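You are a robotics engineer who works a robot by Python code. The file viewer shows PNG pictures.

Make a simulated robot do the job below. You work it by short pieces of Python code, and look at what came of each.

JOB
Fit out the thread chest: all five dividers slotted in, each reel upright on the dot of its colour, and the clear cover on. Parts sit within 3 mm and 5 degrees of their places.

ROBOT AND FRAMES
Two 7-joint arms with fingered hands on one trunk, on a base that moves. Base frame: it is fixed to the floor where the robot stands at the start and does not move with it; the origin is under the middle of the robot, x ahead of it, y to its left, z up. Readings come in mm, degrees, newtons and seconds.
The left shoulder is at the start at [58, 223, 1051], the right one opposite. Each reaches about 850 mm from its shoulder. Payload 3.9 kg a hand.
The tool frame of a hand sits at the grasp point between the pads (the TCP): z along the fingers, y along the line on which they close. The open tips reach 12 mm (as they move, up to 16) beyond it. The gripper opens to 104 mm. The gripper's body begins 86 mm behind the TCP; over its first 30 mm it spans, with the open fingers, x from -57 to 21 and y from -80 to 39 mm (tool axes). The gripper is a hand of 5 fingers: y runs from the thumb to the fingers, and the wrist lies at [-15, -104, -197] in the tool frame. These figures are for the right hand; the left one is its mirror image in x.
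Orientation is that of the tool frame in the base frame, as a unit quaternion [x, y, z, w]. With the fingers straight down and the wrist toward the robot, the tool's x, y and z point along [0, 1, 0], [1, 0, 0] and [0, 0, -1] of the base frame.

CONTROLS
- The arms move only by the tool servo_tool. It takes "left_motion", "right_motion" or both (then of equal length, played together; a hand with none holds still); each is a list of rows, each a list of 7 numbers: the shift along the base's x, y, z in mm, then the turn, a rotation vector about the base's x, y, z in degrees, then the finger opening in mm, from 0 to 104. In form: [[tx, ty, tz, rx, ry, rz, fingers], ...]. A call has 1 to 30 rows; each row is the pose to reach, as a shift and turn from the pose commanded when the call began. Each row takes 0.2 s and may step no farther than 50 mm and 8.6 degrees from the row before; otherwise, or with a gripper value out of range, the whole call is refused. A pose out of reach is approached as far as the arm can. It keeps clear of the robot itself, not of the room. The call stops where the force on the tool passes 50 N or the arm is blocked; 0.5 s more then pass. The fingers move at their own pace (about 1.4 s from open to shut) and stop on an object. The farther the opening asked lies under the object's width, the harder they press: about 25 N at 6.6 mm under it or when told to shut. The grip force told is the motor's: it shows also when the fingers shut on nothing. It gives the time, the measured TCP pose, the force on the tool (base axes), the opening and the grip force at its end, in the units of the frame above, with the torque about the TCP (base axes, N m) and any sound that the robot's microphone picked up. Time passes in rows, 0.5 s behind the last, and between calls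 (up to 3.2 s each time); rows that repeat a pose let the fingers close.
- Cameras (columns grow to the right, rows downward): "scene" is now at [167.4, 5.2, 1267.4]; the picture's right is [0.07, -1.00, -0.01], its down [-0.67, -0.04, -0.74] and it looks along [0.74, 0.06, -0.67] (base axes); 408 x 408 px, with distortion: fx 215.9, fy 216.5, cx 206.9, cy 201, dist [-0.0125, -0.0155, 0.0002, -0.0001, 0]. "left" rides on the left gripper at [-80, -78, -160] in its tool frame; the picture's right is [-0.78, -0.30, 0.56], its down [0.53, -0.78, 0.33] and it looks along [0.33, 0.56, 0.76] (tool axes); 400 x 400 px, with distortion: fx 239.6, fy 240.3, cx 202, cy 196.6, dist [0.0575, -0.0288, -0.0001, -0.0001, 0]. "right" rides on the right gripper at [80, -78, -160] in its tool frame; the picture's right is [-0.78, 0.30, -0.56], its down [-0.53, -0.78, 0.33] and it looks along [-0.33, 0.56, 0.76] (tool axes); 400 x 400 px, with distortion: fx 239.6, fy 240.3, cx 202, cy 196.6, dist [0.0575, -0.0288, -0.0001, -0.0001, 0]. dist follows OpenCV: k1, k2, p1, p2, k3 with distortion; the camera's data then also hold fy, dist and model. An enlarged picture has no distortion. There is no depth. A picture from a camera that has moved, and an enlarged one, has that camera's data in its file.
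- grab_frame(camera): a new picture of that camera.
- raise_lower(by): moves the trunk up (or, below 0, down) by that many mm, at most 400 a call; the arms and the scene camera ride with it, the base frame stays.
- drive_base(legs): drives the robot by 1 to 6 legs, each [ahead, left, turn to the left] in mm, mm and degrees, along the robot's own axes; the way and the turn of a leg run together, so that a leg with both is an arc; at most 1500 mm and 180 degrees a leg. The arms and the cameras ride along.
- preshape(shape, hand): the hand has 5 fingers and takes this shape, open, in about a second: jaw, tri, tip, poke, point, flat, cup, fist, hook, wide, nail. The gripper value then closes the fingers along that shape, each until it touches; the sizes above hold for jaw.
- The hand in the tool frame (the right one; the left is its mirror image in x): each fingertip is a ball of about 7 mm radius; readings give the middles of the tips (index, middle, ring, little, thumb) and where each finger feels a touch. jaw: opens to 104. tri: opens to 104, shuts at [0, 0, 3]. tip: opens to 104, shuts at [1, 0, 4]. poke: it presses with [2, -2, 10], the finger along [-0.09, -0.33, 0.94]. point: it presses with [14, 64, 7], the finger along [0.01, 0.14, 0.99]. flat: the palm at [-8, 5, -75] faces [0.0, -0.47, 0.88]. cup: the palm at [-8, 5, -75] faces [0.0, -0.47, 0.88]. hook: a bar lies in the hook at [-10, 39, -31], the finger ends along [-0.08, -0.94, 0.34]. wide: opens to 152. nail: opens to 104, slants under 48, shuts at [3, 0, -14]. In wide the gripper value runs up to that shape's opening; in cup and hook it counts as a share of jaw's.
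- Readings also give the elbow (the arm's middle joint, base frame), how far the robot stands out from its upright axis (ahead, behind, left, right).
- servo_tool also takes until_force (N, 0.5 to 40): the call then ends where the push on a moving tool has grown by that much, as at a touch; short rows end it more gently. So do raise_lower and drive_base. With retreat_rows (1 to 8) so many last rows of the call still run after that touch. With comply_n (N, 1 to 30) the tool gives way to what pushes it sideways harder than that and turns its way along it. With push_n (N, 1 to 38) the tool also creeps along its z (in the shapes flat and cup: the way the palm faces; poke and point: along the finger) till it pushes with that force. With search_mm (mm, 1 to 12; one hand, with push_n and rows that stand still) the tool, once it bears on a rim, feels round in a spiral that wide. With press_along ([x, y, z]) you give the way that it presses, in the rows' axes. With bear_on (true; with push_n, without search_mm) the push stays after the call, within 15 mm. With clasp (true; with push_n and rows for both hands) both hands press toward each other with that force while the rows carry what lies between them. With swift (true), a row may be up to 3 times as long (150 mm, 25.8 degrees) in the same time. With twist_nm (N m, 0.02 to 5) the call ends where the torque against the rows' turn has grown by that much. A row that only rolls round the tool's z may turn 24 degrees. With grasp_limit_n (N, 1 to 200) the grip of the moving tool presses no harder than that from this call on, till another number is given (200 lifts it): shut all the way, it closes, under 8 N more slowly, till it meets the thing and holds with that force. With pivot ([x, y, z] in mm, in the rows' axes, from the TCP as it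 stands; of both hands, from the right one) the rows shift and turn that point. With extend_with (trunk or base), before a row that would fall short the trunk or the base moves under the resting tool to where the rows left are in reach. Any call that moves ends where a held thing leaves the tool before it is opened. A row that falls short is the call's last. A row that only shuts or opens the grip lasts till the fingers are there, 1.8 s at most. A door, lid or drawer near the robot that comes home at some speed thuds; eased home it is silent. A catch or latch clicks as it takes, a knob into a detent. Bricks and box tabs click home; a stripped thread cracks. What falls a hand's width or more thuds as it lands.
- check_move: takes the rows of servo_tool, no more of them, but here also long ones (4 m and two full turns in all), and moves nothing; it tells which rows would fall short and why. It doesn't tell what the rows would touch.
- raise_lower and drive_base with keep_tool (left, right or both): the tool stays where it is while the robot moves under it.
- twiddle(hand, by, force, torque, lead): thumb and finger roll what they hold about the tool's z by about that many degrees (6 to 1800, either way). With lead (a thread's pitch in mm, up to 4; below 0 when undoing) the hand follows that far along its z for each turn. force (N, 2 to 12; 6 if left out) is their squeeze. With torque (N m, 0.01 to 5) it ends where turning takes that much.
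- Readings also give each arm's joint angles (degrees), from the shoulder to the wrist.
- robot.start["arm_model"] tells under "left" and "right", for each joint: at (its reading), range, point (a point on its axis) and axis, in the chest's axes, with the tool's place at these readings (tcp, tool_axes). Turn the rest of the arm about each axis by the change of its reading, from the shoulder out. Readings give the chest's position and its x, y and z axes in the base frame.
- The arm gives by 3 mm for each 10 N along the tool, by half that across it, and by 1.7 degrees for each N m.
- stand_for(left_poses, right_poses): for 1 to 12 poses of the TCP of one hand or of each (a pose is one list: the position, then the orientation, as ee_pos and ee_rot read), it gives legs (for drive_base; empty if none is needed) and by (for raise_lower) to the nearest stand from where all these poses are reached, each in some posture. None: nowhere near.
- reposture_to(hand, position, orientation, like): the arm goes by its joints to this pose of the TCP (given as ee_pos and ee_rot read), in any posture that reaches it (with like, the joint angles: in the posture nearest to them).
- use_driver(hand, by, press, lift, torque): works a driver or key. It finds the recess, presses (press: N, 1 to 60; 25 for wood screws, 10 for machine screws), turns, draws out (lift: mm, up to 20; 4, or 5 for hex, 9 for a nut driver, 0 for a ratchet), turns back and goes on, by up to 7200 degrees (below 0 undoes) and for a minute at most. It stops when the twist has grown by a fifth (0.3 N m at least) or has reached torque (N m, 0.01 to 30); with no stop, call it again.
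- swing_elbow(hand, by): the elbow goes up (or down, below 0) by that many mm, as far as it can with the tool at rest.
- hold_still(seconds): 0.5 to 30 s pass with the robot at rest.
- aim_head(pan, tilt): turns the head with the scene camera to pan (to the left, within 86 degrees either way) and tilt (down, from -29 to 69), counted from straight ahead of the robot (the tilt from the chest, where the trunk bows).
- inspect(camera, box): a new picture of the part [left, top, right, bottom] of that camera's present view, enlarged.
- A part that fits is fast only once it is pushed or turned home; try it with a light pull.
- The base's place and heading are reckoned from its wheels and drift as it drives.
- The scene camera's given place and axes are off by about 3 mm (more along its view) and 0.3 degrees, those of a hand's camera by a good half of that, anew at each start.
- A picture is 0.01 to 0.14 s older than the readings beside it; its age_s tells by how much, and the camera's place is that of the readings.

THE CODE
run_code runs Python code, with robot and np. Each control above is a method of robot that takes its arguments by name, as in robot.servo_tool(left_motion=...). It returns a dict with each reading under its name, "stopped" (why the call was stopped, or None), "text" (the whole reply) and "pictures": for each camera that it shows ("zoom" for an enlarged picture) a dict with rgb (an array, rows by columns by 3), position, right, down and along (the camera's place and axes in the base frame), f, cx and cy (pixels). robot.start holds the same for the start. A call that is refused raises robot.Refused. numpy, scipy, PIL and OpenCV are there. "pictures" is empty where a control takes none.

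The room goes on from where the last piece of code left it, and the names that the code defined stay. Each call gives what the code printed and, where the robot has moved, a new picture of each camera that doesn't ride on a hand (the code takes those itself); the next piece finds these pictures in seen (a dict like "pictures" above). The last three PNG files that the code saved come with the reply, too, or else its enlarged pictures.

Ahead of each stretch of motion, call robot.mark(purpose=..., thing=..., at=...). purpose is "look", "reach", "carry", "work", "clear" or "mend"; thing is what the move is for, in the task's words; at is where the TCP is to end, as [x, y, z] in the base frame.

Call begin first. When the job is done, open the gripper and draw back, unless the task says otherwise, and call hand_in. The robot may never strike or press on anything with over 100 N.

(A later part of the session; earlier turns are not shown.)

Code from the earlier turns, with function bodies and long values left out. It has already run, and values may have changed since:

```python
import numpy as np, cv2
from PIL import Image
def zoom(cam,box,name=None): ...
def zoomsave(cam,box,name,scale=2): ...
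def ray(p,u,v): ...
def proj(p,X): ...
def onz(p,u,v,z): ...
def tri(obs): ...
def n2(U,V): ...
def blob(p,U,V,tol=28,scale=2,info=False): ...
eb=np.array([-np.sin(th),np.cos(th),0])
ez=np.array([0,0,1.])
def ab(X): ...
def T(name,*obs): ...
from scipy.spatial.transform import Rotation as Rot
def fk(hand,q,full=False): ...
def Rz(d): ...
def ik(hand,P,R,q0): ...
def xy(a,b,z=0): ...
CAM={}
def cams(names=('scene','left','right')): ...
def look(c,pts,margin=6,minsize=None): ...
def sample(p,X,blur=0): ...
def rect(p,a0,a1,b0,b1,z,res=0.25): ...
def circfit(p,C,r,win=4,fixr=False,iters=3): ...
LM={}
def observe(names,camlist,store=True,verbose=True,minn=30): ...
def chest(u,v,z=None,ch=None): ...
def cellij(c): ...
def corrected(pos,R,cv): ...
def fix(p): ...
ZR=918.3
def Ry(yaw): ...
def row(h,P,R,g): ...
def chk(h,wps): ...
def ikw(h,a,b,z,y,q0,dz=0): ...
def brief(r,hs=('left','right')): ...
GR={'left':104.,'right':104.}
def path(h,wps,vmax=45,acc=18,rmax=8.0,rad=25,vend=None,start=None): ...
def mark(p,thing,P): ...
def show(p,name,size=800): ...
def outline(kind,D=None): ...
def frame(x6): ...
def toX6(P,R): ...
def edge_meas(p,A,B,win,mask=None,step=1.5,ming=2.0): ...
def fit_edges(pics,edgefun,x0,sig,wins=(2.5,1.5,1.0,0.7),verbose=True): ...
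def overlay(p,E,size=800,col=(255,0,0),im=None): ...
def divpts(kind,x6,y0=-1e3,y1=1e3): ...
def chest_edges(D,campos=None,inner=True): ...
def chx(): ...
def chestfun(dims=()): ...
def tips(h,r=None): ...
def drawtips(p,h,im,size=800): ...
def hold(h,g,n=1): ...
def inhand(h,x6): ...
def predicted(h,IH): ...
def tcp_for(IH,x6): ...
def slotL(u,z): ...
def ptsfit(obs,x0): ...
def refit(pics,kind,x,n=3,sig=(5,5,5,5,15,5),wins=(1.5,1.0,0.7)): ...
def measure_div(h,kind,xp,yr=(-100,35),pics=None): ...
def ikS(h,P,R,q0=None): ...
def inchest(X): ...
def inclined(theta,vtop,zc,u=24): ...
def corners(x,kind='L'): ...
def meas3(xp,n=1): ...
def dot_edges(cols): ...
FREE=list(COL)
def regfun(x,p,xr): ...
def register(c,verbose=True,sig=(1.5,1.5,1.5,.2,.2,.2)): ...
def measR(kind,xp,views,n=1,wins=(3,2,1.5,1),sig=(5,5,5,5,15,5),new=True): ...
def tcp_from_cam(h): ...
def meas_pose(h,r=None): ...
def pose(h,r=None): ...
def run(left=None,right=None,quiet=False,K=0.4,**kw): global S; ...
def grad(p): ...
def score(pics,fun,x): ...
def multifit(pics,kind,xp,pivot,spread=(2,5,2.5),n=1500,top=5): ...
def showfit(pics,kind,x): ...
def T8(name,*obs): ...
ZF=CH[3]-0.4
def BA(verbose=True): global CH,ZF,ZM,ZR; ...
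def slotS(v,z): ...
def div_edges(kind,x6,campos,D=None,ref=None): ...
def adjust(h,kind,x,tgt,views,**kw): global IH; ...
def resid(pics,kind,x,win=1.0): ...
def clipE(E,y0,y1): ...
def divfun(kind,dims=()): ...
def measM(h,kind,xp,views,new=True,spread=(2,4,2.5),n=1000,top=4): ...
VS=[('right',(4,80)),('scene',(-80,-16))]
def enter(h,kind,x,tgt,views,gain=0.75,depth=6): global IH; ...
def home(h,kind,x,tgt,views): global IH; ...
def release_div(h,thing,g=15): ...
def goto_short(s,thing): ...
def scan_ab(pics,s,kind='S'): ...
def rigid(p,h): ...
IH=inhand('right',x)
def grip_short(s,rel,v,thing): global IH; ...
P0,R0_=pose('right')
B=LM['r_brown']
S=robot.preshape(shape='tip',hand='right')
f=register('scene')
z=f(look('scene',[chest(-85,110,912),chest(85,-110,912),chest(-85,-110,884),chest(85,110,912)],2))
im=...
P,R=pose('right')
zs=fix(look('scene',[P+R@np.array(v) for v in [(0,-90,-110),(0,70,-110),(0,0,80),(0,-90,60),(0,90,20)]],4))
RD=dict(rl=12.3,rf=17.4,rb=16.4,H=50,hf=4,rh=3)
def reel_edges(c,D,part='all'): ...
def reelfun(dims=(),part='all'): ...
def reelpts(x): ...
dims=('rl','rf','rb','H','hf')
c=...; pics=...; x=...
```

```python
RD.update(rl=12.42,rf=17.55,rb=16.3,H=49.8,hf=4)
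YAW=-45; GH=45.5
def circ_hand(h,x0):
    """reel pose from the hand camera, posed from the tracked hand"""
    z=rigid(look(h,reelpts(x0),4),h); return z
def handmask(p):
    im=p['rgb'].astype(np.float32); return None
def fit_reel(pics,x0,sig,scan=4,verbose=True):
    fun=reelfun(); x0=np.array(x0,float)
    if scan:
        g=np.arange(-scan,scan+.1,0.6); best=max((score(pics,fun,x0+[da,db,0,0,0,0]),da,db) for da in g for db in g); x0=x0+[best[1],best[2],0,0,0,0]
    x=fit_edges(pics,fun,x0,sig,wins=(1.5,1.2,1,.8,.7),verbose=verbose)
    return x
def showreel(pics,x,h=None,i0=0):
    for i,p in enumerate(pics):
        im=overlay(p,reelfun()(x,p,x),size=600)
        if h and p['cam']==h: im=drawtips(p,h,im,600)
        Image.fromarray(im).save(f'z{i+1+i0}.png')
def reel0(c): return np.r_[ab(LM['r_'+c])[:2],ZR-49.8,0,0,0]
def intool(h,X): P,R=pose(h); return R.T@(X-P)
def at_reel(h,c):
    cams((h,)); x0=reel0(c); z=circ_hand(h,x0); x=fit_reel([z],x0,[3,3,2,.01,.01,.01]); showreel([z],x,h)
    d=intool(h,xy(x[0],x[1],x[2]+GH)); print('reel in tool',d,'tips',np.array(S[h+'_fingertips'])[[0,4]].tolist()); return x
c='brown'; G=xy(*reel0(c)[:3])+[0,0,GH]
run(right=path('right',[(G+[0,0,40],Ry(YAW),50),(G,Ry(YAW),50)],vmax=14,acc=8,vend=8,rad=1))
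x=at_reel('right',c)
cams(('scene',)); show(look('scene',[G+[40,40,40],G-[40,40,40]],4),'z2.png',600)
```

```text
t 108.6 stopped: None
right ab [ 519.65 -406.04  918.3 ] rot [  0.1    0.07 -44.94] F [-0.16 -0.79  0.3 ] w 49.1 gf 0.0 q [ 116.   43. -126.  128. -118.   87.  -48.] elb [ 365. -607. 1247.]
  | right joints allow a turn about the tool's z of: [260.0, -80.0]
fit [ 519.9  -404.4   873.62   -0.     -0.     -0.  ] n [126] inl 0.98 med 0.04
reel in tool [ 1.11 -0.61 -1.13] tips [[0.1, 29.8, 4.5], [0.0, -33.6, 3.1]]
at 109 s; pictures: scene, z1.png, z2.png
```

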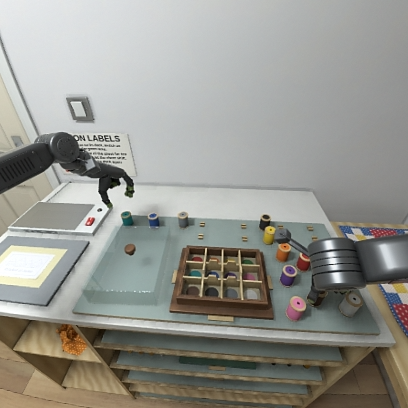

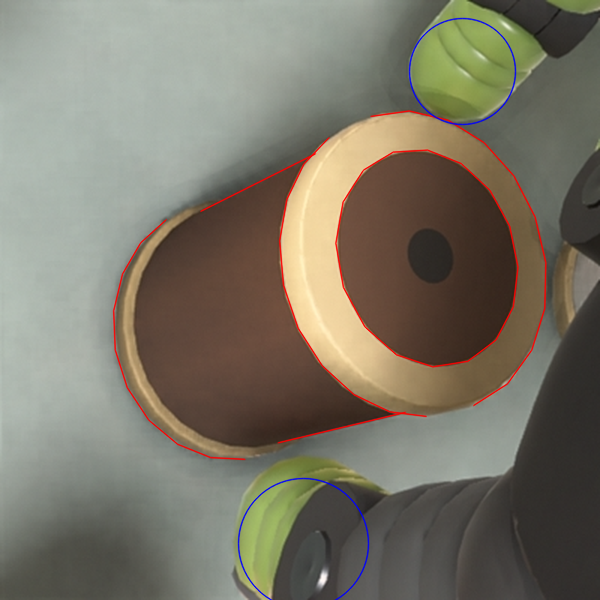

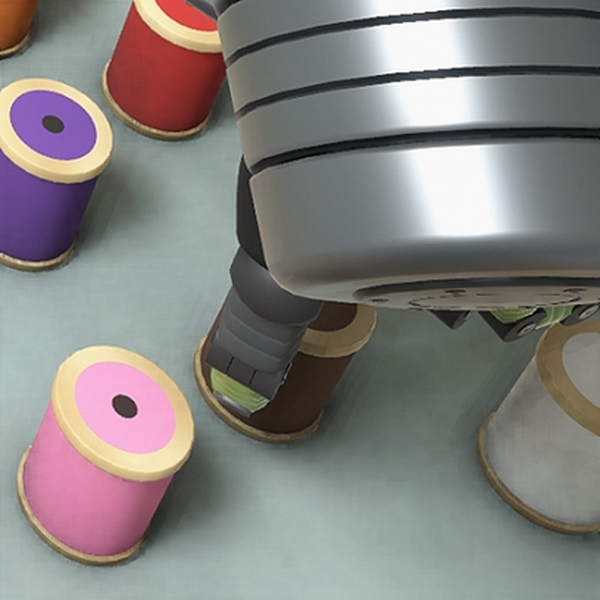

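```python
GH=46.5; YMID={'right':-1.6,'left':-1.6}
def grip_reel(h,x,lim=6):
    P0,R0_=pose(h); d=intool(h,xy(x[0],x[1],x[2]+GH)); d=d-[0,YMID[h],0]; d[2]*=0.6
    P1=P0+R0_@d
    run(**{h:[(P1,R0_,42),(P1,R0_,20)]},grasp_limit_n=lim,K=0.2)
    print('tips',np.array(S[h+'_fingertips'])[[0,4]].tolist())
    cams((h,)); z=circ_hand(h,x); x2=fit_reel([z],x,[3,3,1,2,2,.01],scan=2); showreel([z],x2,h)
    print('reel in tool',intool(h,xy(x2[0],x2[1],x2[2]+GH)))
    return x2
x=grip_reel('right',x)
```

```text
t 110.0 stopped: None
right ab [ 520.53 -406.24  918.9 ] rot [  0.1    0.07 -44.94] F [ 0.19 -0.06  0.8 ] w 31.5 gf 5.7 q [ 117.   43. -126.  128. -118.   87.  -48.] elb [ 362. -607. 1246.]
  | right_touch: [[0.1, 17.1, 3.6], -, -, -, [0.5, -17.5, 3.1]]
  | right joints allow a turn about the tool's z of: [260.0, -80.0]
tips [[0.2, 22.2, 4.6], [0.3, -23.1, 2.1]]
fit [ 520.68 -406.06  873.24   -0.11    0.82   -0.  ] n [116] inl 0.94 med 0.08
reel in tool [-0.45  0.09 -0.55]
at 110 s; pictures: scene, z1.png
```

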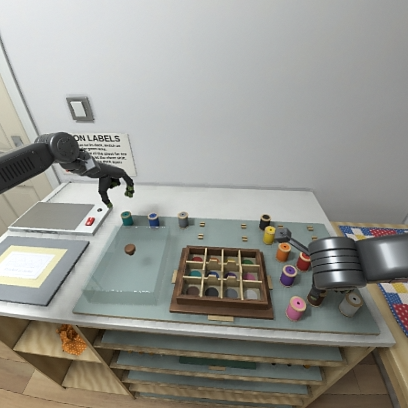

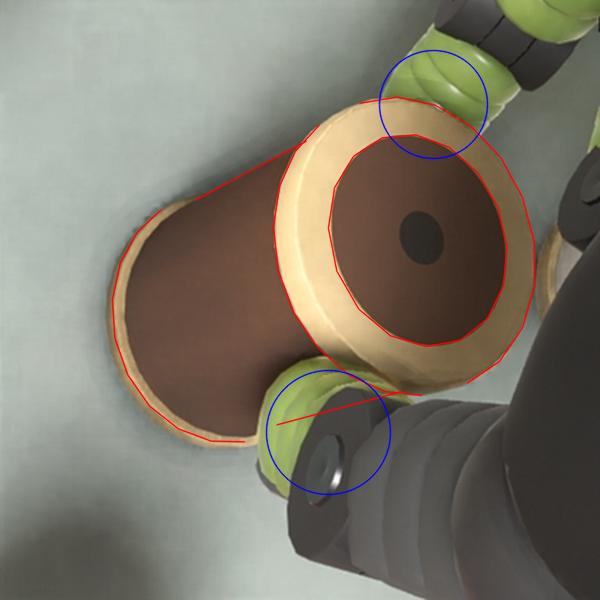

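```python
def reel_edges(c,D,part='all'):
    E=[]; a0=np.arctan2(c[1],c[0]); d=np.hypot(c[0],c[1])
    def arc(r,z,lo,hi,n):
        an=a0+np.linspace(lo,hi,n+1); k=r/np.cos((hi-lo)/n/2*0.8); P=np.c_[k*np.cos(an),k*np.sin(an),z+0*an]; return list(zip(P[:-1],P[1:]))
    t=np.arccos(min(D['rb']/max(d,1e-3),1))
    E+=arc(D['rl'],D['H'],0,2*np.pi,16)
    E+=arc(D['rf']-0.3,D['H']-0.7,t+0.1,2*np.pi-t-0.1,10)
    if d>40:
        E+=arc(D['rf']-0.2,D['H']-D['hf'],-t+0.15,t-0.15,9)
        if part=='all': E+=arc(D['rf']-0.2,0.5,-t+0.1,t-0.1,9)+arc(D['rb'],3.9,-t+0.25,t-0.25,8)
        for s in(-1,1):
            p=D['rb']*np.array([np.cos(a0+s*t),np.sin(a0+s*t)]); E.append(([*p,7 if part=='all' else 30],[*p,38]))
    return np.array(E,float)
def reel_multi(pics,xp,pivot,spread=(3,3),tr=0.7,n=700,top=3):
    rng=np.random.default_rng(1); P,R=frame(xp); fun=reelfun(); C=[]
    for i in range(n):
        dR=Rot.from_rotvec(np.radians(np.r_[rng.normal(size=2)*spread,0])).as_matrix()
        x=toX6(pivot+dR@(P-pivot)+rng.normal(size=3)*tr,dR@R); x[5]=0; C.append((score(pics,fun,x),x))
    C.sort(key=lambda c:-c[0]); out=[]
    for s,x in C[:top]:
        for k in range(2): x=fit_edges(pics,fun,x,(4,4,3,10,10,.01),wins=(1.2,0.9,0.7),verbose=False)
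        out.append((score(pics,fun,x),x))
    out.sort(key=lambda c:-c[0]); print([(round(float(s)),x[:5].round(1).tolist()) for s,x in out[:2]])
    return out[0][1]
def cell(c,z): i,j=cellij(c); return np.r_[ab(chest(48*i,48*j,z)),0,0,0]
def upright_tcp(h,x,tgt):
    """hand pose that stands the held reel upright at tgt, with the least turn"""
    P,R=pose(h); Pr,Rr=frame(x); ax=np.cross(Rr[:,2],ez); dR=Rot.from_rotvec(ax/max(np.linalg.norm(ax),1e-9)*np.arcsin(min(np.linalg.norm(ax),1))).as_matrix()
    return xy(*tgt[:3])+dR@(P-Pr),dR@R
def carry_reel(h,c,x,hover=44,yaw=None,lift=74):
    global IH
    IH=inhand(h,x); P0,R0_=pose(h); R1_=R0_ if yaw is None else Ry(yaw)
    P1=xy(*cell(c,ZF+hover)[:3])-R1_@IH[0]
    mark('carry',c+' reel',P1-[0,0,hover])
    zt=P0[2]+lift
    run(**{h:path(h,[(P0+[0,0,lift+6],R0_,20),(np.r_[P1[:2],zt+4],R1_,20),(P1,R1_,20)],vmax=42,acc=15,vend=8,rad=20)})
    return meas_reel(h,c)
def meas_reel(h,c,part='all',spread=(3,3),use_scene=True):
    xp=predicted(h,IH); P,R=frame(xp); xp[3:]=Rot.align_vectors([R[:,2]],[ez])[0].as_euler('xyz',degrees=True)*0+toX6(P,Rot.align_vectors([R[:,2]],[ez])[0].as_matrix()@Rz(18.7))[3:]; xp[5]=0
    cams(); pics=[]
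    for cam in ((h,'scene') if use_scene else (h,)):
        f=register(cam); z=f(look(cam,reelpts(xp),4)); z['part']=part; pics.append(z)
    x=reel_multi(pics,xp,pose(h)[0]-[0,0,3.5],spread,tr=1.0)
    showreel(pics,x); P,R=frame(x); i,j=cellij(c)
    print(c,'bottom off',inchest(P)-[48*i,48*j,-0.4],'top off',inchest(P+49.8*R[:,2])-[48*i,48*j,49.4])
    return x,pics
x[3:]=0; x[:2]=ab(pose('right')[0]+pose('right')[1]@np.array([-0.4,0,0]))[:2]
x,pp=carry_reel('right','brown',x,hover=36)
```

```text
t 112.9 stopped: None
right ab [ 514.44 -103.29  965.2 ] rot [ -0.07   0.1  -45.1 ] F [-0.54 -0.98  0.4 ] w 30.9 gf 6.2 q [ 107.   -6. -102.   93.  -99.  105.  -39.] elb [ 442. -335. 1233.]
  | right_touch: [[0.2, 17.5, 3.5], -, -, -, [0.4, -16.9, 3.6]]
  | right joints allow a turn about the tool's z of: [260.0, -120.0]
reg right [ 1.07  0.87 -0.11  0.07  0.11  0.09]
reg scene [ 0.46  0.11 -0.59 -0.07  0.04 -0.04]
[(1873, [513.3, -101.6, 918.5, 1.4, 1.2]), (1873, [513.4, -101.6, 918.5, 1.4, 1.2])]
brown bottom off [-1.08  1.5  34.65] top off [-0.04  0.29 34.62]
at 113 s; pictures: scene, z1.png, z2.png
```

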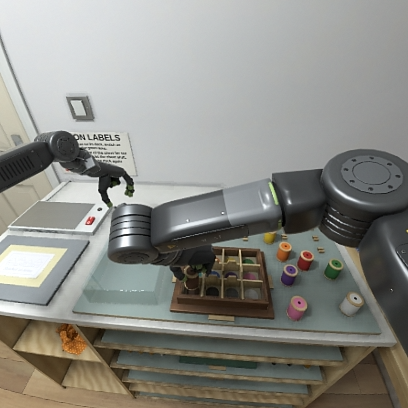

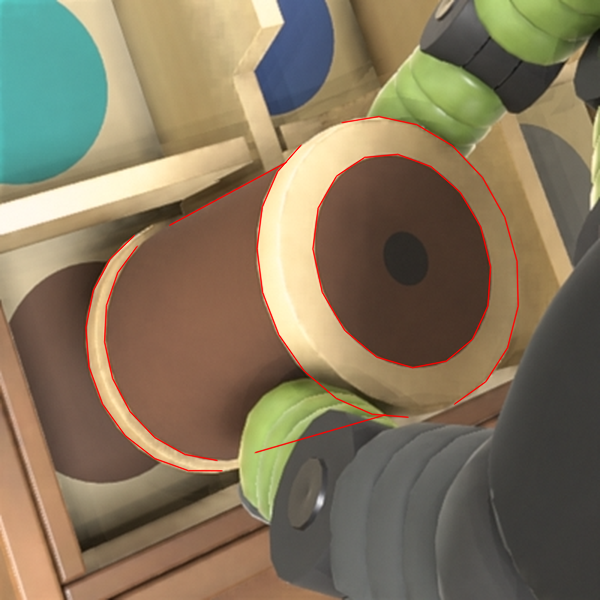

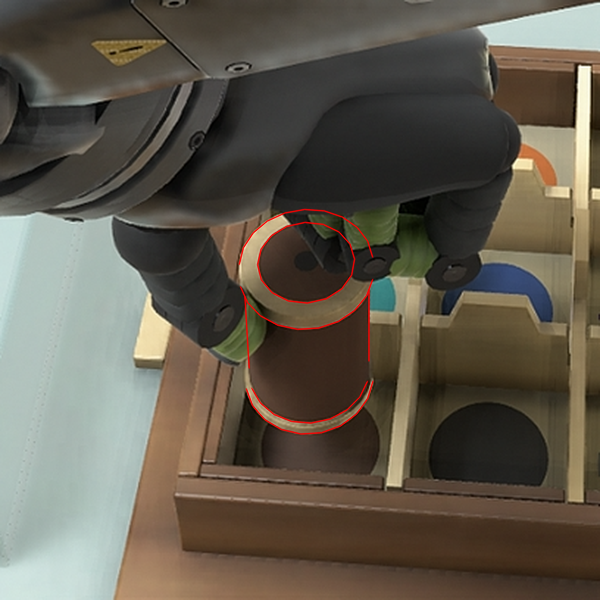

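```python
def set_reel(h,c,x,meas=True):
    global IH
    IH=inhand(h,x); P1,R1_=upright_tcp(h,x,cell(c,ZF-0.2)); P0,R0_=pose(h); dz=P0[2]-P1[2]
    run(**{h:path(h,[(P1+[0,0,dz*0.6],R1_,20),(P1,R1_,20)],vmax=16,acc=9,vend=3,rad=4)},K=0.2)
    if meas: return meas_reel(h,c,part='top',spread=(1.5,1.5))
x,pp=set_reel('right','brown',x)
```

```text
t 114.1 stopped: None
right ab [ 514.79 -102.56  931.1 ] rot [ -0.76  -1.56 -45.2 ] F [ 0.19 -0.06 -0.1 ] w 30.9 gf 6.0 q [  99.   -7. -100.   92. -108.  110.  -38.] elb [ 449. -333. 1182.]
  | right_touch: [[0.0, 16.6, 3.5], -, -, -, [0.4, -16.9, 2.9]]
  | right joints allow a turn about the tool's z of: [250.0, -120.0]
reg right [ 0.02 -0.17 -1.09 -0.1   0.21  0.  ]
reg scene [ 0.32  0.04 -0.51 -0.17  0.1  -0.05]
[(994, [514.2, -103.3, 884.9, -0.8, 0.1]), (994, [514.2, -103.3, 884.9, -0.8, 0.2])]
brown bottom off [-0.24 -0.26  1.06] top off [-0.11  0.46  1.05]
at 114 s; pictures: scene, z1.png, z2.png
```

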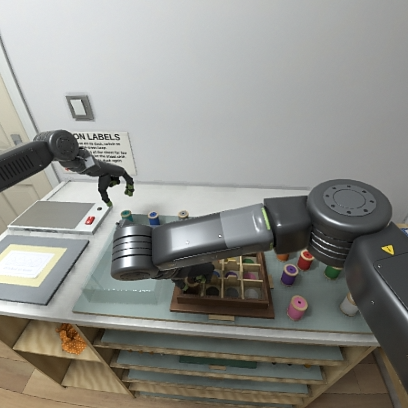

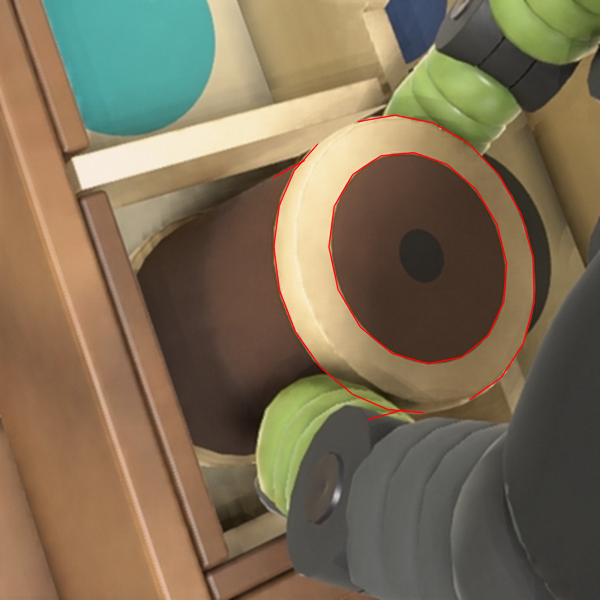

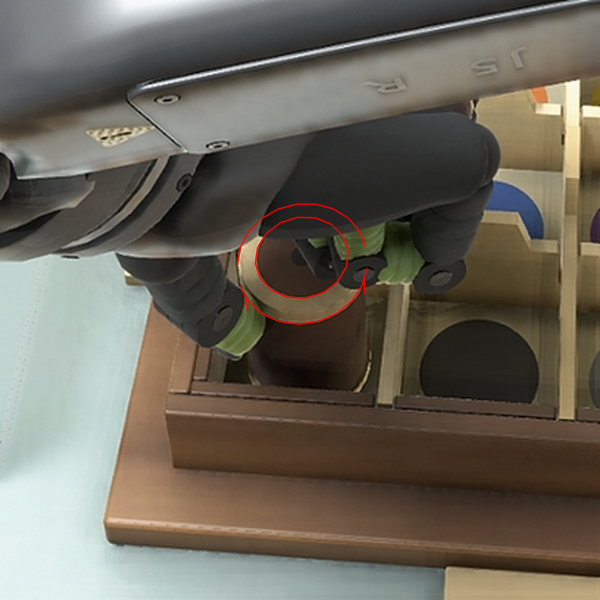

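```python
def release_reel(h,c,down=0.0,g=46):
    P0,R0_=pose(h); mark('clear',c+' reel',P0+[0,0,30]); y=R0_[:,1]
    P1=P0-[0,0,down]
    rows=([(P1,R0_,20)] if down>0.2 else [])+[(P1,R0_,36),(P1+0.8*y,R0_,g),(P1+1.5*y+[0,0,3],R0_,g),(P1+1.5*y+[0,0,14],R0_,g),(P1+1.5*y+[0,0,32],R0_,g)]
    run(**{h:rows},quiet=True)
    if c in FREE: FREE.remove(c)
def goto_reel(h,c,yaw=YAW,g=50):
    G=xy(*reel0(c)[:3])+[0,0,GH]; P0,R0_=pose(h); mark('reach',c+' reel',G)
    d=G-P0; d[2]=0; d/=np.linalg.norm(d)
    run(**{h:path(h,[(P0+[0,0,10]+12*d,R0_,g),(G+[0,0,48],Ry(yaw),g),(G,Ry(yaw),g)],vmax=44,acc=18,vend=7,rad=22)})
    return at_reel(h,c)
def check_placed(cols,name='z3.png'):
    cams(('scene',)); f=register('scene',verbose=False); out={}
    for c in cols:
        X=xy(*cell(c,ZF+49.8)[:3]); z=f(look('scene',[X+[20,20,0],X-[20,20,0]],2)); r=circfit(z,X,12.4,win=3)
        if r: out[c]=(np.round(inchest(r[0])-inchest(X),1)[:2].tolist(),round(float(r[1]),1),r[2])
    print(out); show(look('scene',[chest(-85,110,935),chest(85,-110,935),chest(-85,-110,884),chest(85,110,935)],2),name,600)
release_reel('right','brown',down=1.2)
x=goto_reel('right','black'); check_placed(['brown'])
```

```text
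t 119.2 stopped: None
right ab [ 779.75 -316.3   919.4 ] rot [ -0.1   -0.07 -45.  ] F [-0.98  0.23  0.4 ] w 48.4 gf 0.1 q [  97.   10. -109.   52. -114.   78.  -86.] elb [ 450. -432. 1174.]
  | right joints allow a turn about the tool's z of: [20.0, -70.0]
fit [ 778.2  -316.69  873.05   -0.     -0.      0.  ] n [142] inl 0.95 med 0.06
reel in tool [-0.41 -0.24 -0.52] tips [[-0.8, 32.8, 3.9], [-0.5, -31.7, 2.3]]
{'brown': ([0.8, -0.5], 12.5, 72)}
at 119 s; pictures: scene, z1.png, z3.png
```

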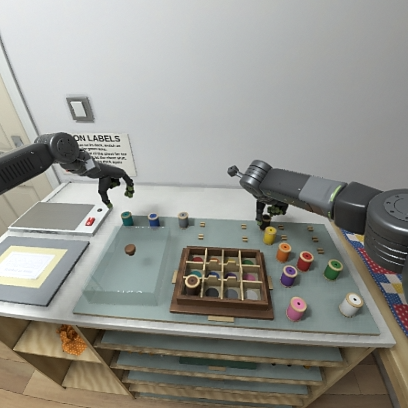

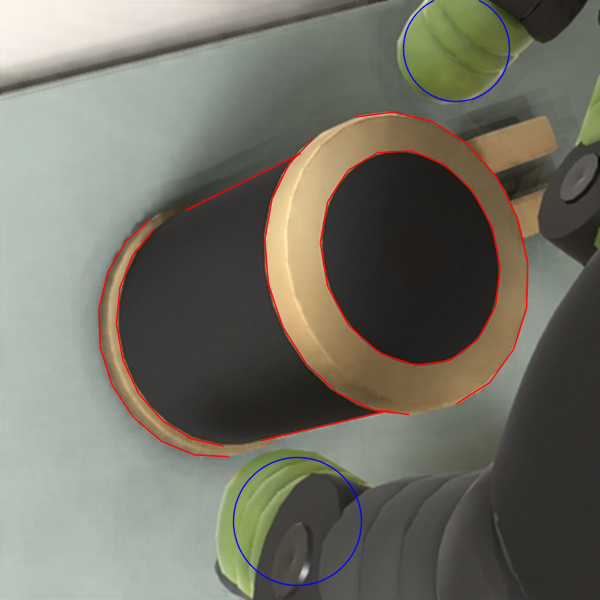

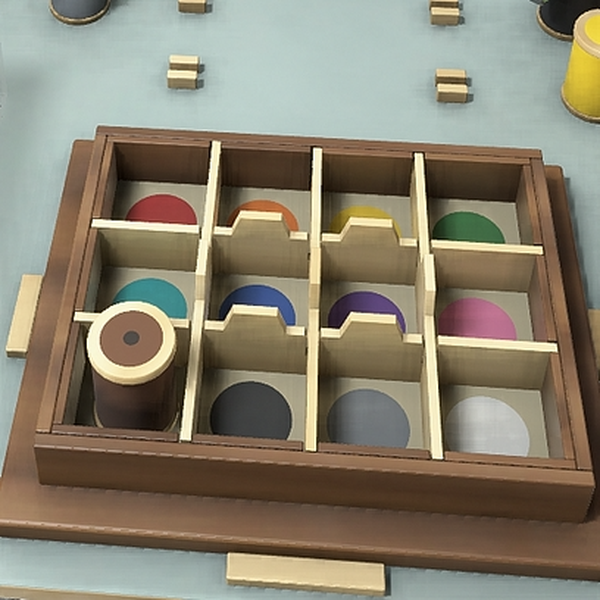

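```python
YMID={'right':-0.4,'left':-0.4}
def grip_reel(h,x,lim=6):
    P0,R0_=pose(h); d=intool(h,xy(x[0],x[1],x[2]+GH)); d=d-[0,YMID[h],0]; d[2]*=0.6
    P1=P0+R0_@d
    run(**{h:[(P1,R0_,42),(P1,R0_,20)]},grasp_limit_n=lim,K=0.2)
    print('tips',np.array(S[h+'_fingertips'])[[0,4]].tolist())
    cams((h,)); z=circ_hand(h,x); x2=fit_reel([z],x,[3,3,1,1,1,.01],scan=2,verbose=False); showreel([z],x2,h,i0=2)
    d=intool(h,xy(x2[0],x2[1],x2[2]+GH)); print('reel in tool',d,x2[3:5])
    assert 28<S[h+'_gripper_width']<37 and abs(d[0])<2.5
    return x2
x=grip_reel('right',x)
x,pp=carry_reel('right','black',x)
```

```text
t 121.0 stopped: None
right ab [ 780.07 -316.3   919.3 ] rot [ -0.1   -0.07 -45.  ] F [-0.31  0.63 -0.5 ] w 32.3 gf 4.7 q [  97.   10. -109.   52. -114.   78.  -86.] elb [ 450. -432. 1174.]
  | right_touch: [[-0.4, 17.8, 4.1], -, -, -, [-1.0, -16.1, 3.5]]
  | right joints allow a turn about the tool's z of: [20.0, -70.0]
tips [[0.1, 22.7, 4.0], [-0.1, -23.1, 2.7]]
reel in tool [-0.41  0.32 -0.99] [ 0.32 -0.93]
t 123.9 stopped: None
right ab [ 513.31 -149.99  972.9 ] rot [  0.   0. -45.] F [-0.31  0.63 -0.1 ] w 31.9 gf 5.8 q [ 113.    1. -106.  102.  -96.  101.  -37.] elb [ 437. -378. 1261.]
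  | right_touch: [[-1.1, 17.6, 4.0], -, -, -, [-0.7, -16.8, 2.9]]
  | right joints allow a turn about the tool's z of: [250.0, -110.0]
reg right [ 0.74 -1.17 -1.02 -0.02  0.13  0.09]
reg scene [ 0.4   0.01 -0.75 -0.16  0.08 -0.02]
[(1897, [512.9, -151.2, 926.0, 0.6, -0.8]), (1897, [512.9, -151.2, 926.0, 0.6, -0.8])]
black bottom off [-1.62 -0.09 42.11] top off [-2.31 -0.61 42.11]
at 124 s; pictures: scene, z3.png, z1.png, z2.png
```

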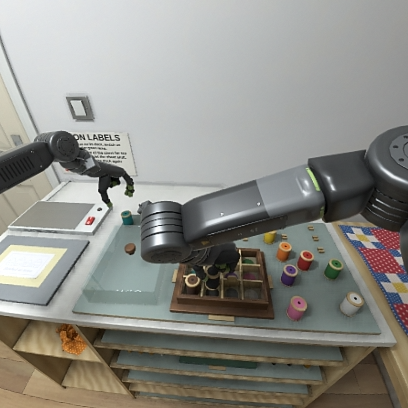

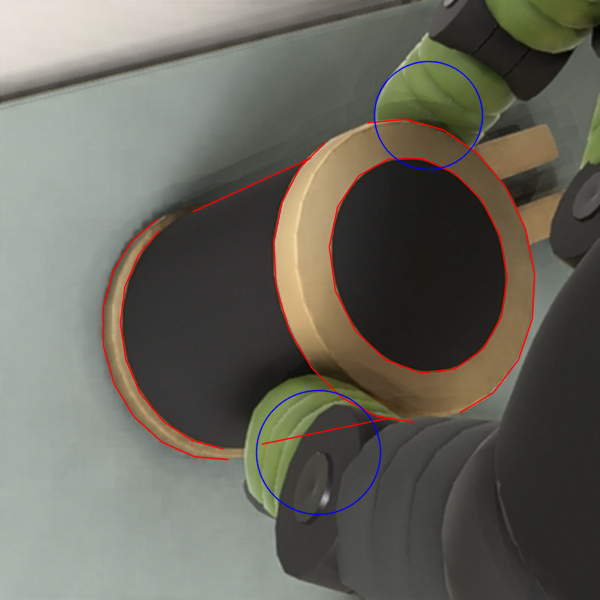

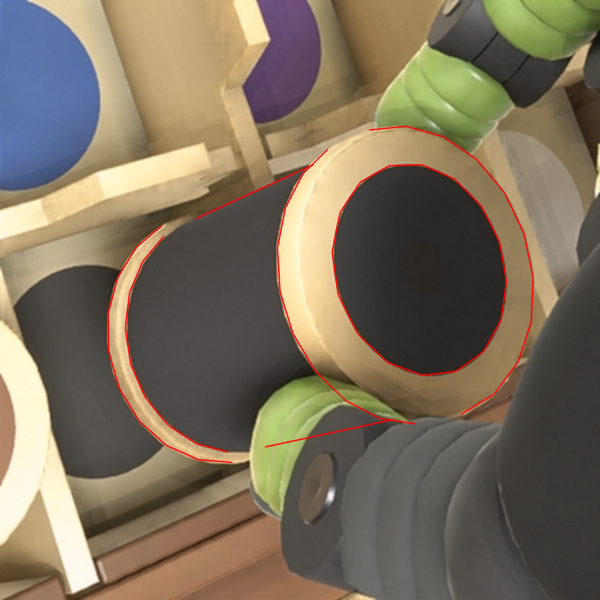

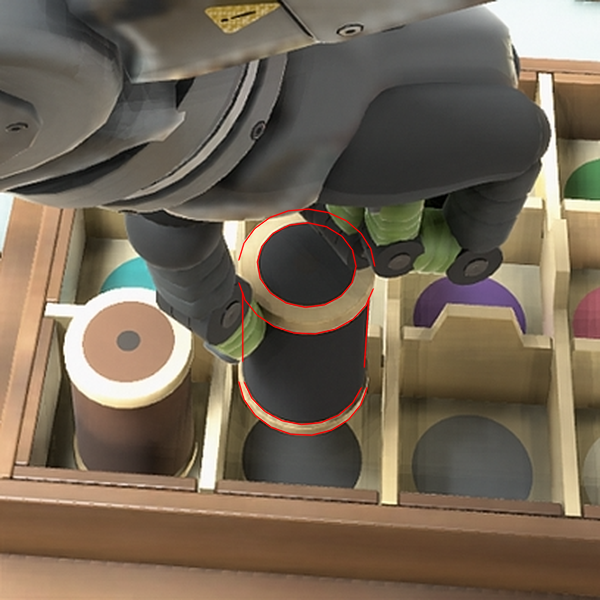

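```python
def set_reel(h,c,x,meas=True):
    global IH
    IH=inhand(h,x); P1,R1_=upright_tcp(h,x,cell(c,ZF-0.9)); P0,R0_=pose(h); dz=P0[2]-P1[2]
    run(**{h:path(h,[(P1+[0,0,dz*0.75],R1_,20),(P1,R1_,20)],vmax=16,acc=9,vend=3,rad=4)},K=0.2)
    if meas: return meas_reel(h,c,part='top',spread=(1.5,1.5))
x,pp=set_reel('right','black',x)
```

```text
t 125.3 stopped: None
right ab [ 517.45 -149.28  930.6 ] rot [ -1.03   0.42 -44.85] F [-1.68 -0.91  1.2 ] w 31.9 gf 6.5 q [ 109.   -1. -110.  100.  -99.   98.  -36.] elb [ 448. -368. 1240.]
  | right_touch: [[-0.2, 17.9, 4.3], -, -, -, [-1.8, -16.9, 2.8]]
  | right joints allow a turn about the tool's z of: [250.0, -110.0]
reg right [ 0.08 -0.75 -0.18 -0.11  0.11  0.01]
reg scene [ 0.5  -0.08 -0.84 -0.16  0.05 -0.04]
[(1055, [514.7, -151.6, 884.5, -0.8, 0.6]), (1054, [514.5, -151.8, 884.5, -0.9, 0.9])]
black bottom off [ 0.18 -0.56  0.69] top off [0.71 0.09 0.69]
at 125 s; pictures: scene, z1.png, z2.png
```

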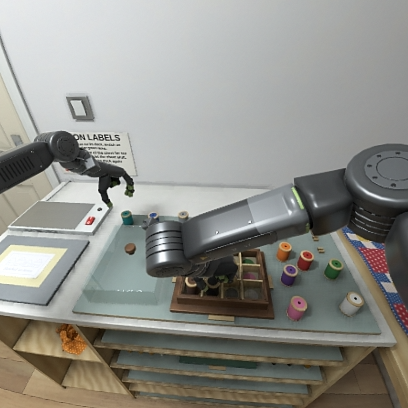

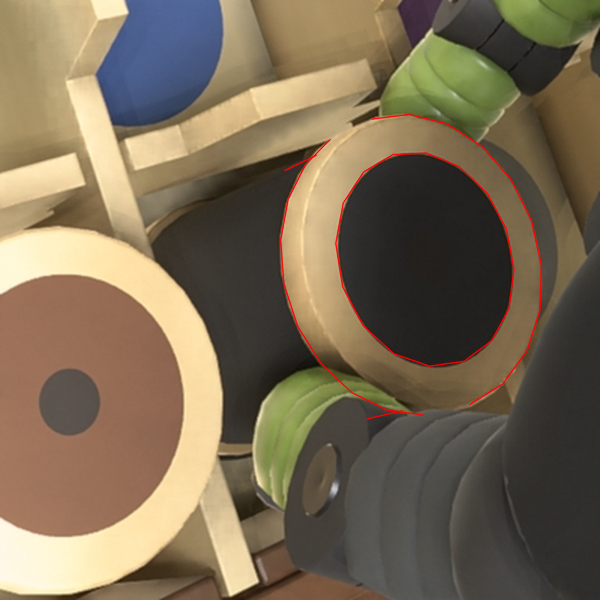

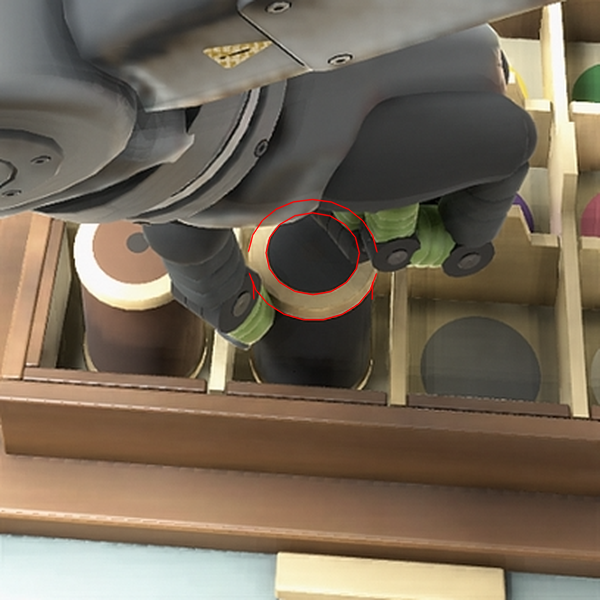

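```python
release_reel('right','black')
G=xy(*reel0('teal')[:3])+[0,0,GH]; mark('reach','teal reel',G)
S=robot.preshape(shape='tip',hand='left'); GR['left']=104
GRd=xy(*reel0('red')[:3])+[0,0,GH]; P0,R0_=pose('right')
pR=path('right',[(P0+[0,0,12]-14*eb,R0_,50),(GRd+[0,0,55],Ry(YAW),50)],vmax=44,acc=16,rad=20)
pL=path('left',[(G+[0,0,42],Ry(YAW),50),(G,Ry(YAW),50)],vmax=16,acc=9,vend=7,rad=15)
print(len(pL),len(pR)); run(left=pL,right=pR)
x=at_reel('left','teal'); check_placed(['brown','black'])
```

```text
7 9
t 131.4 stopped: None
left ab [759.15 157.42 919.5 ] rot [  0.12   0.23 -44.94] F [ 0.47 -0.16  0.2 ] w 50.6 gf 0.2 q [ 89.  38. -91.  42. 118. -60. -50.] elb [ 389.  238. 1143.]
right ab [ 620.98 -404.55  973.9 ] rot [  0.1    0.07 -44.94] F [ 0.82 -0.38 -0.1 ] w 49.0 gf 0.1 q [ 116.   39. -117.  106. -112.   86.  -68.] elb [ 376. -588. 1252.]
  | left joints allow a turn about the tool's z of: [10.0, -140.0]
  | right joints allow a turn about the tool's z of: [270.0, -80.0]
fit [759.36 159.26 872.26   0.    -0.    -0.  ] n [141] inl 0.96 med 0.09
reel in tool [ 1.16 -1.13  0.32] tips [[-0.1, 31.9, 3.6], [-0.6, -33.5, 2.9]]
{'brown': ([0.8, -0.4], 12.5, 72), 'black': ([1.5, -0.1], 12.5, 72)}
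at 131 s; pictures: scene, z1.png, z3.png
```

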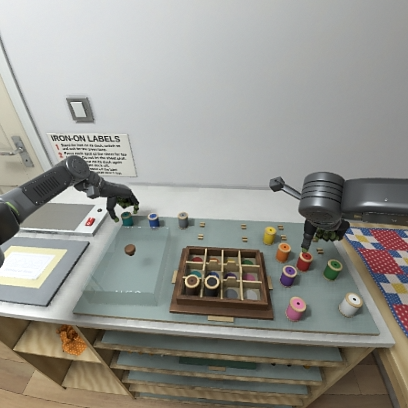

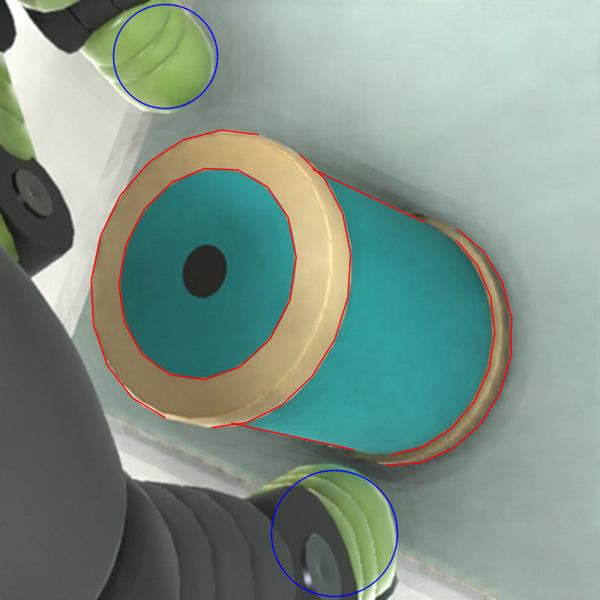

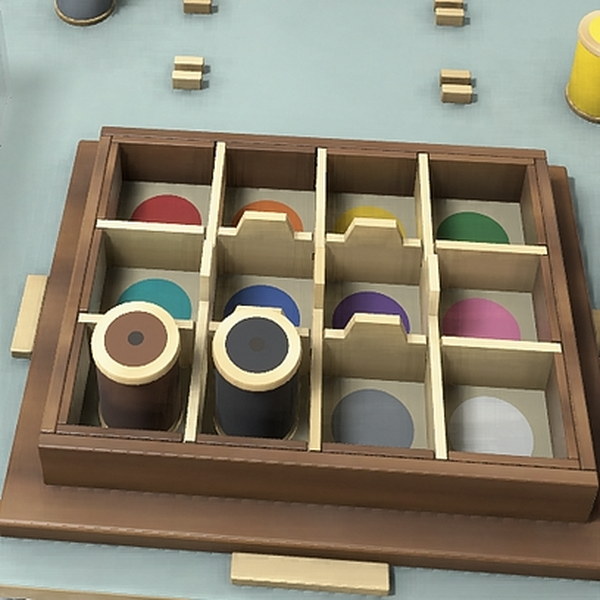

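```python
x=grip_reel('left',x)
x,pp=carry_reel('left','teal',x,hover=46)
```

```text
t 132.8 stopped: None
left ab [760.06 157.64 919.2 ] rot [  0.15   0.4  -44.94] F [ 0.79 -0.16 -0.3 ] w 33.9 gf 6.4 q [ 89.  38. -91.  41. 118. -60. -50.] elb [ 396.  240. 1140.]
  | left_touch: [[-1.4, 16.7, 3.6], -, -, -, [0.2, -17.2, 2.0]]
  | left joints allow a turn about the tool's z of: [10.0, -140.0]
tips [[-1.8, 22.2, 2.6], [0.0, -22.1, 2.6]]
reel in tool [ 0.19 -0.35 -0.56] [-0.19 -0.57]
t 136.1 stopped: None
left ab [ 562.   -104.71  975.9 ] rot [ -0.26  -0.04 -44.94] F [ 0.03  0.73 -0.5 ] w 33.7 gf 6.1 q [ 111.   41. -108.  114.   80.  -46.   34.] elb [ 373.  250. 1229.]
  | left_touch: [[-1.2, 16.7, 2.8], -, -, -, [0.0, -17.4, 3.5]]
  | left joints allow a turn about the tool's z of: [180.0, -150.0]
reg left [ 0.34 -0.56 -0.71  0.08  0.17 -0.11]
reg scene [ 0.39  0.09 -0.58 -0.07  0.03 -0.02]
[(1885, [561.1, -105.0, 930.5, -0.8, -0.8]), (1885, [561.1, -105.0, 930.5, -0.8, -0.8])]
teal bottom off [-1.33 -1.96 46.67] top off [-2.   -1.26 46.66]
at 136 s; pictures: scene, z3.png, z1.png, z2.png
```

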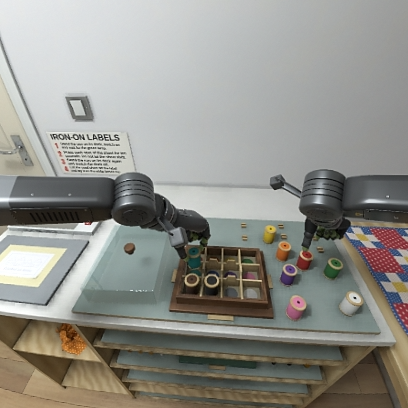

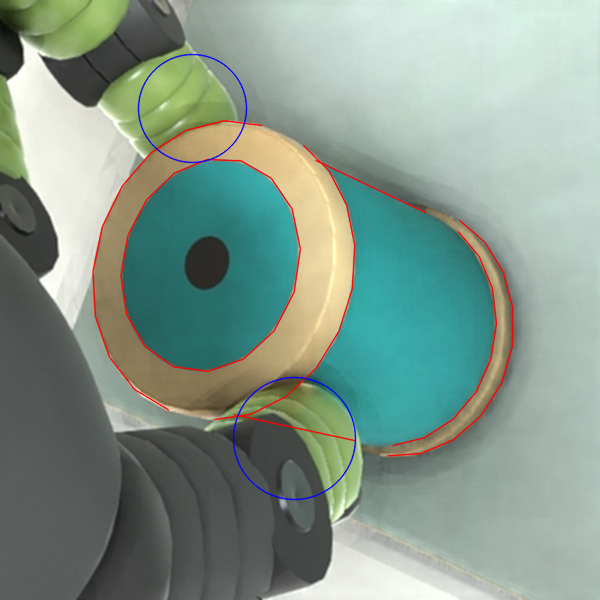

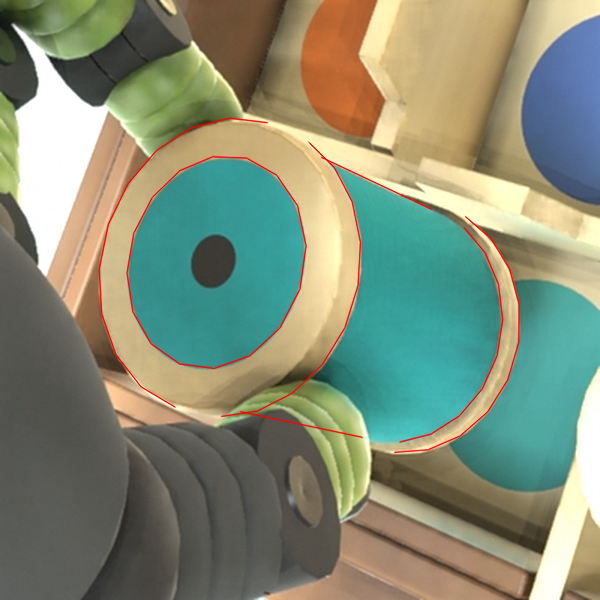

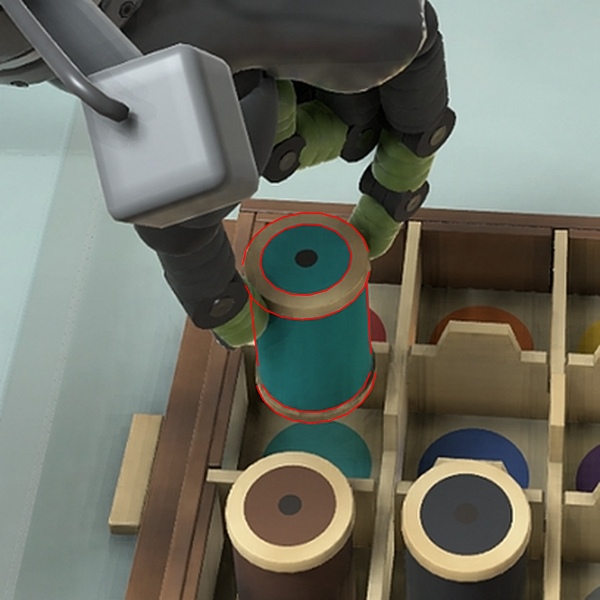

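```python
def finish_reel(h,c,x):
    x,pp=set_reel(h,c,x); P,R=frame(x); i,j=cellij(c)
    top=inchest(P+49.8*R[:,2])-[48*i,48*j,49.4]; bot=inchest(P)-[48*i,48*j,-0.4]; off=(top+bot)/2
    ok=np.linalg.norm(off[:2])<1.7 and off[2]<2.2 and np.hypot(*x[3:5])<3.5
    if ok: release_reel(h,c,down=max(0,off[2]-0.4) if S[h+'_wrist_force'][2]<1.2 else 0)
    else: print('NOT RELEASED',off)
    return ok,x
ok,x=finish_reel('left','teal',x)
if ok: x=goto_reel('left','blue'); check_placed(['brown','black','teal'])
```

```text
t 137.4 stopped: None
left ab [ 564.19 -101.97  930.4 ] rot [  0.33   0.96 -44.85] F [-0.16 -0.16  1.7 ] w 33.7 gf 6.2 q [ 106.   40. -110.  112.   74.  -44.   36.] elb [ 384.  246. 1205.]
  | left_touch: [[-0.9, 16.4, 2.2], -, -, -, [-0.1, -16.5, 3.2]]
  | left joints allow a turn about the tool's z of: [180.0, -150.0]
reg left [-0.04 -1.15  0.03  0.01  0.2  -0.1 ]
reg scene [ 0.35  0.07 -0.47 -0.05  0.01 -0.04]
[(1105, [564.1, -102.6, 885.1, 0.3, -0.8]), (1103, [564.1, -102.6, 885.1, 0.4, -0.8])]
teal bottom off [1.7  0.38 1.24] top off [0.97 0.1  1.24]
t 141.8 stopped: None
left ab [758.65  63.94 919.2 ] rot [  0.1    0.07 -45.1 ] F [ 1.04 -0.04  0.  ] w 49.1 gf 0.1 q [ 92.  35. -97.  54. 114. -52. -35.] elb [ 401.  225. 1149.]
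  | left joints allow a turn about the tool's z of: [20.0, -130.0]
fit [758.33  62.96 873.06   0.    -0.    -0.  ] n [142] inl 0.99 med 0.06
reel in tool [-0.27 -0.29 -0.61] tips [[0.4, 30.9, 3.7], [-0.1, -33.3, 2.8]]
{'brown': ([0.8, -0.4], 12.5, 72), 'black': ([1.5, -0.1], 12.5, 72), 'teal': ([2.1, 0.3], 12.5, 72)}
at 142 s; pictures: scene, z2.png, z1.png, z3.png
```

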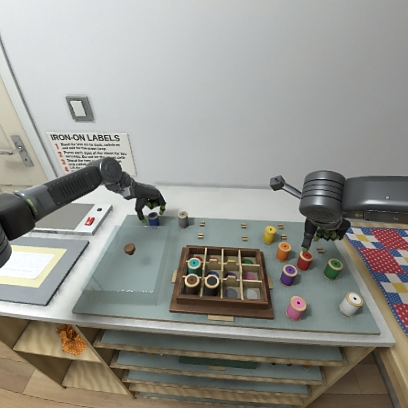

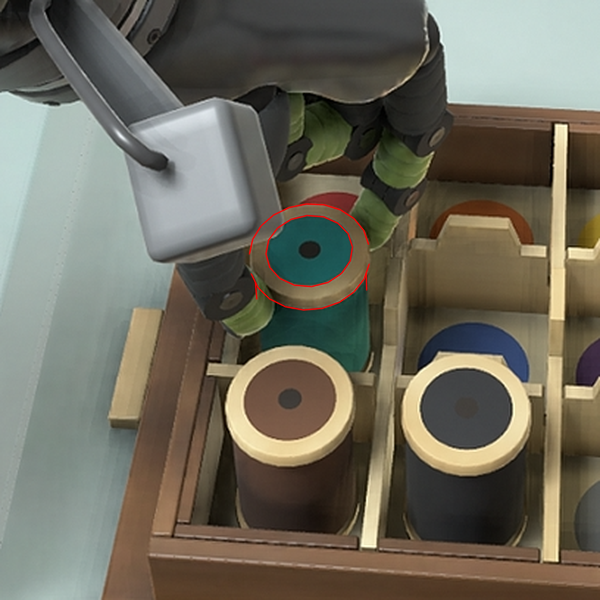

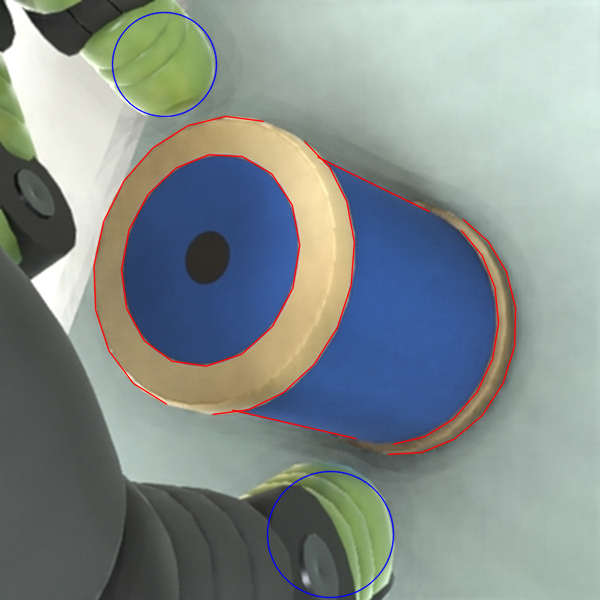

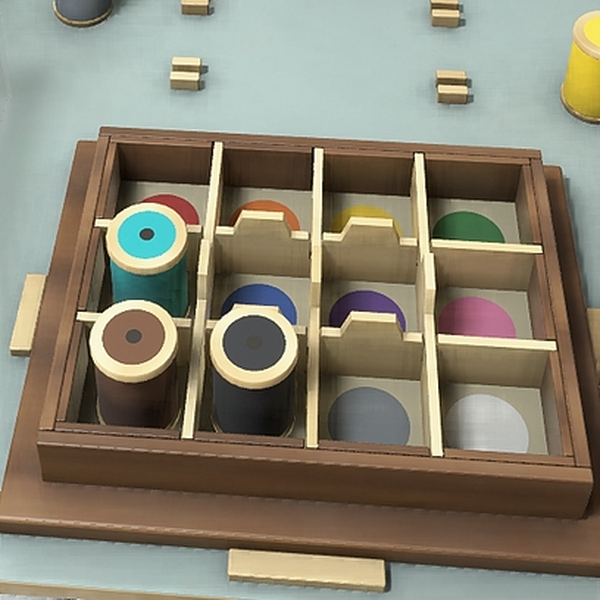

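```python
def set_reel(h,c,x,meas=True):
    global IH
    IH=inhand(h,x); t=cell(c,ZF-0.6); P,R=frame(x); top=ab(P+43*R[:,2])
    t[:2]+=0.3*np.clip(top[:2]-t[:2],-2.5,2.5)
    P1,R1_=upright_tcp(h,x,t); P0,R0_=pose(h); dz=P0[2]-P1[2]
    run(**{h:path(h,[(P1+[0,0,dz*0.75],R1_,20),(P1,R1_,20)],vmax=16,acc=9,vend=3,rad=4)},K=0.2)
    if meas: return meas_reel(h,c,part='top',spread=(1.5,1.5))
def finish_reel(h,c,x):
    x,pp=set_reel(h,c,x); P,R=frame(x); i,j=cellij(c)
    top=inchest(P+49.8*R[:,2])-[48*i,48*j,49.4]; bot=inchest(P)-[48*i,48*j,-0.4]; off=0.6*top+0.4*bot
    ok=np.linalg.norm(off[:2])<1.6 and off[2]<2.5 and np.hypot(*x[3:5])<3.5
    if ok: release_reel(h,c,down=max(0,off[2]-0.8) if S[h+'_wrist_force'][2]<1.2 else 0)
    else: print('NOT RELEASED',off)
    return ok,x
x=grip_reel('left',x)
x,pp=carry_reel('left','blue',x,hover=46)
```

```text
t 143.8 stopped: None
left ab [758.89  62.17 919.2 ] rot [  0.1    0.07 -45.1 ] F [-0.1  -0.28  1.  ] w 30.3 gf 5.9 q [ 92.  35. -97.  54. 114. -51. -34.] elb [ 403.  226. 1150.]
  | left_touch: [[-0.8, 16.9, 2.8], -, -, -, [0.1, -16.9, 2.8]]
  | left joints allow a turn about the tool's z of: [20.0, -130.0]
tips [[-0.8, 21.9, 3.7], [0.3, -23.0, 3.4]]
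reel in tool [ 0.9  -0.65 -0.25] [ 0.26 -0.24]
t 146.9 stopped: None
left ab [ 562.41 -151.51  976.3 ] rot [  0.1    0.07 -45.1 ] F [0.19 0.57 0.  ] w 31.2 gf 6.1 q [ 112.   32. -109.  111.   78.  -46.   41.] elb [ 398.  211. 1242.]
  | left_touch: [[-1.5, 16.6, 4.1], -, -, -, [-0.1, -16.6, 3.4]]
  | left joints allow a turn about the tool's z of: [180.0, -150.0]
reg left [-1.37 -1.54  0.5   0.05  0.6  -0.04]
reg scene [ 0.31  0.   -0.62 -0.1   0.03 -0.07]
[(1739, [559.8, -151.6, 932.0, 0.7, -0.2]), (1737, [559.8, -151.6, 932.0, 0.7, -0.2])]
blue bottom off [-2.72 -0.59 48.16] top off [-2.92 -1.17 48.16]
at 147 s; pictures: scene, z3.png, z1.png, z2.png
```

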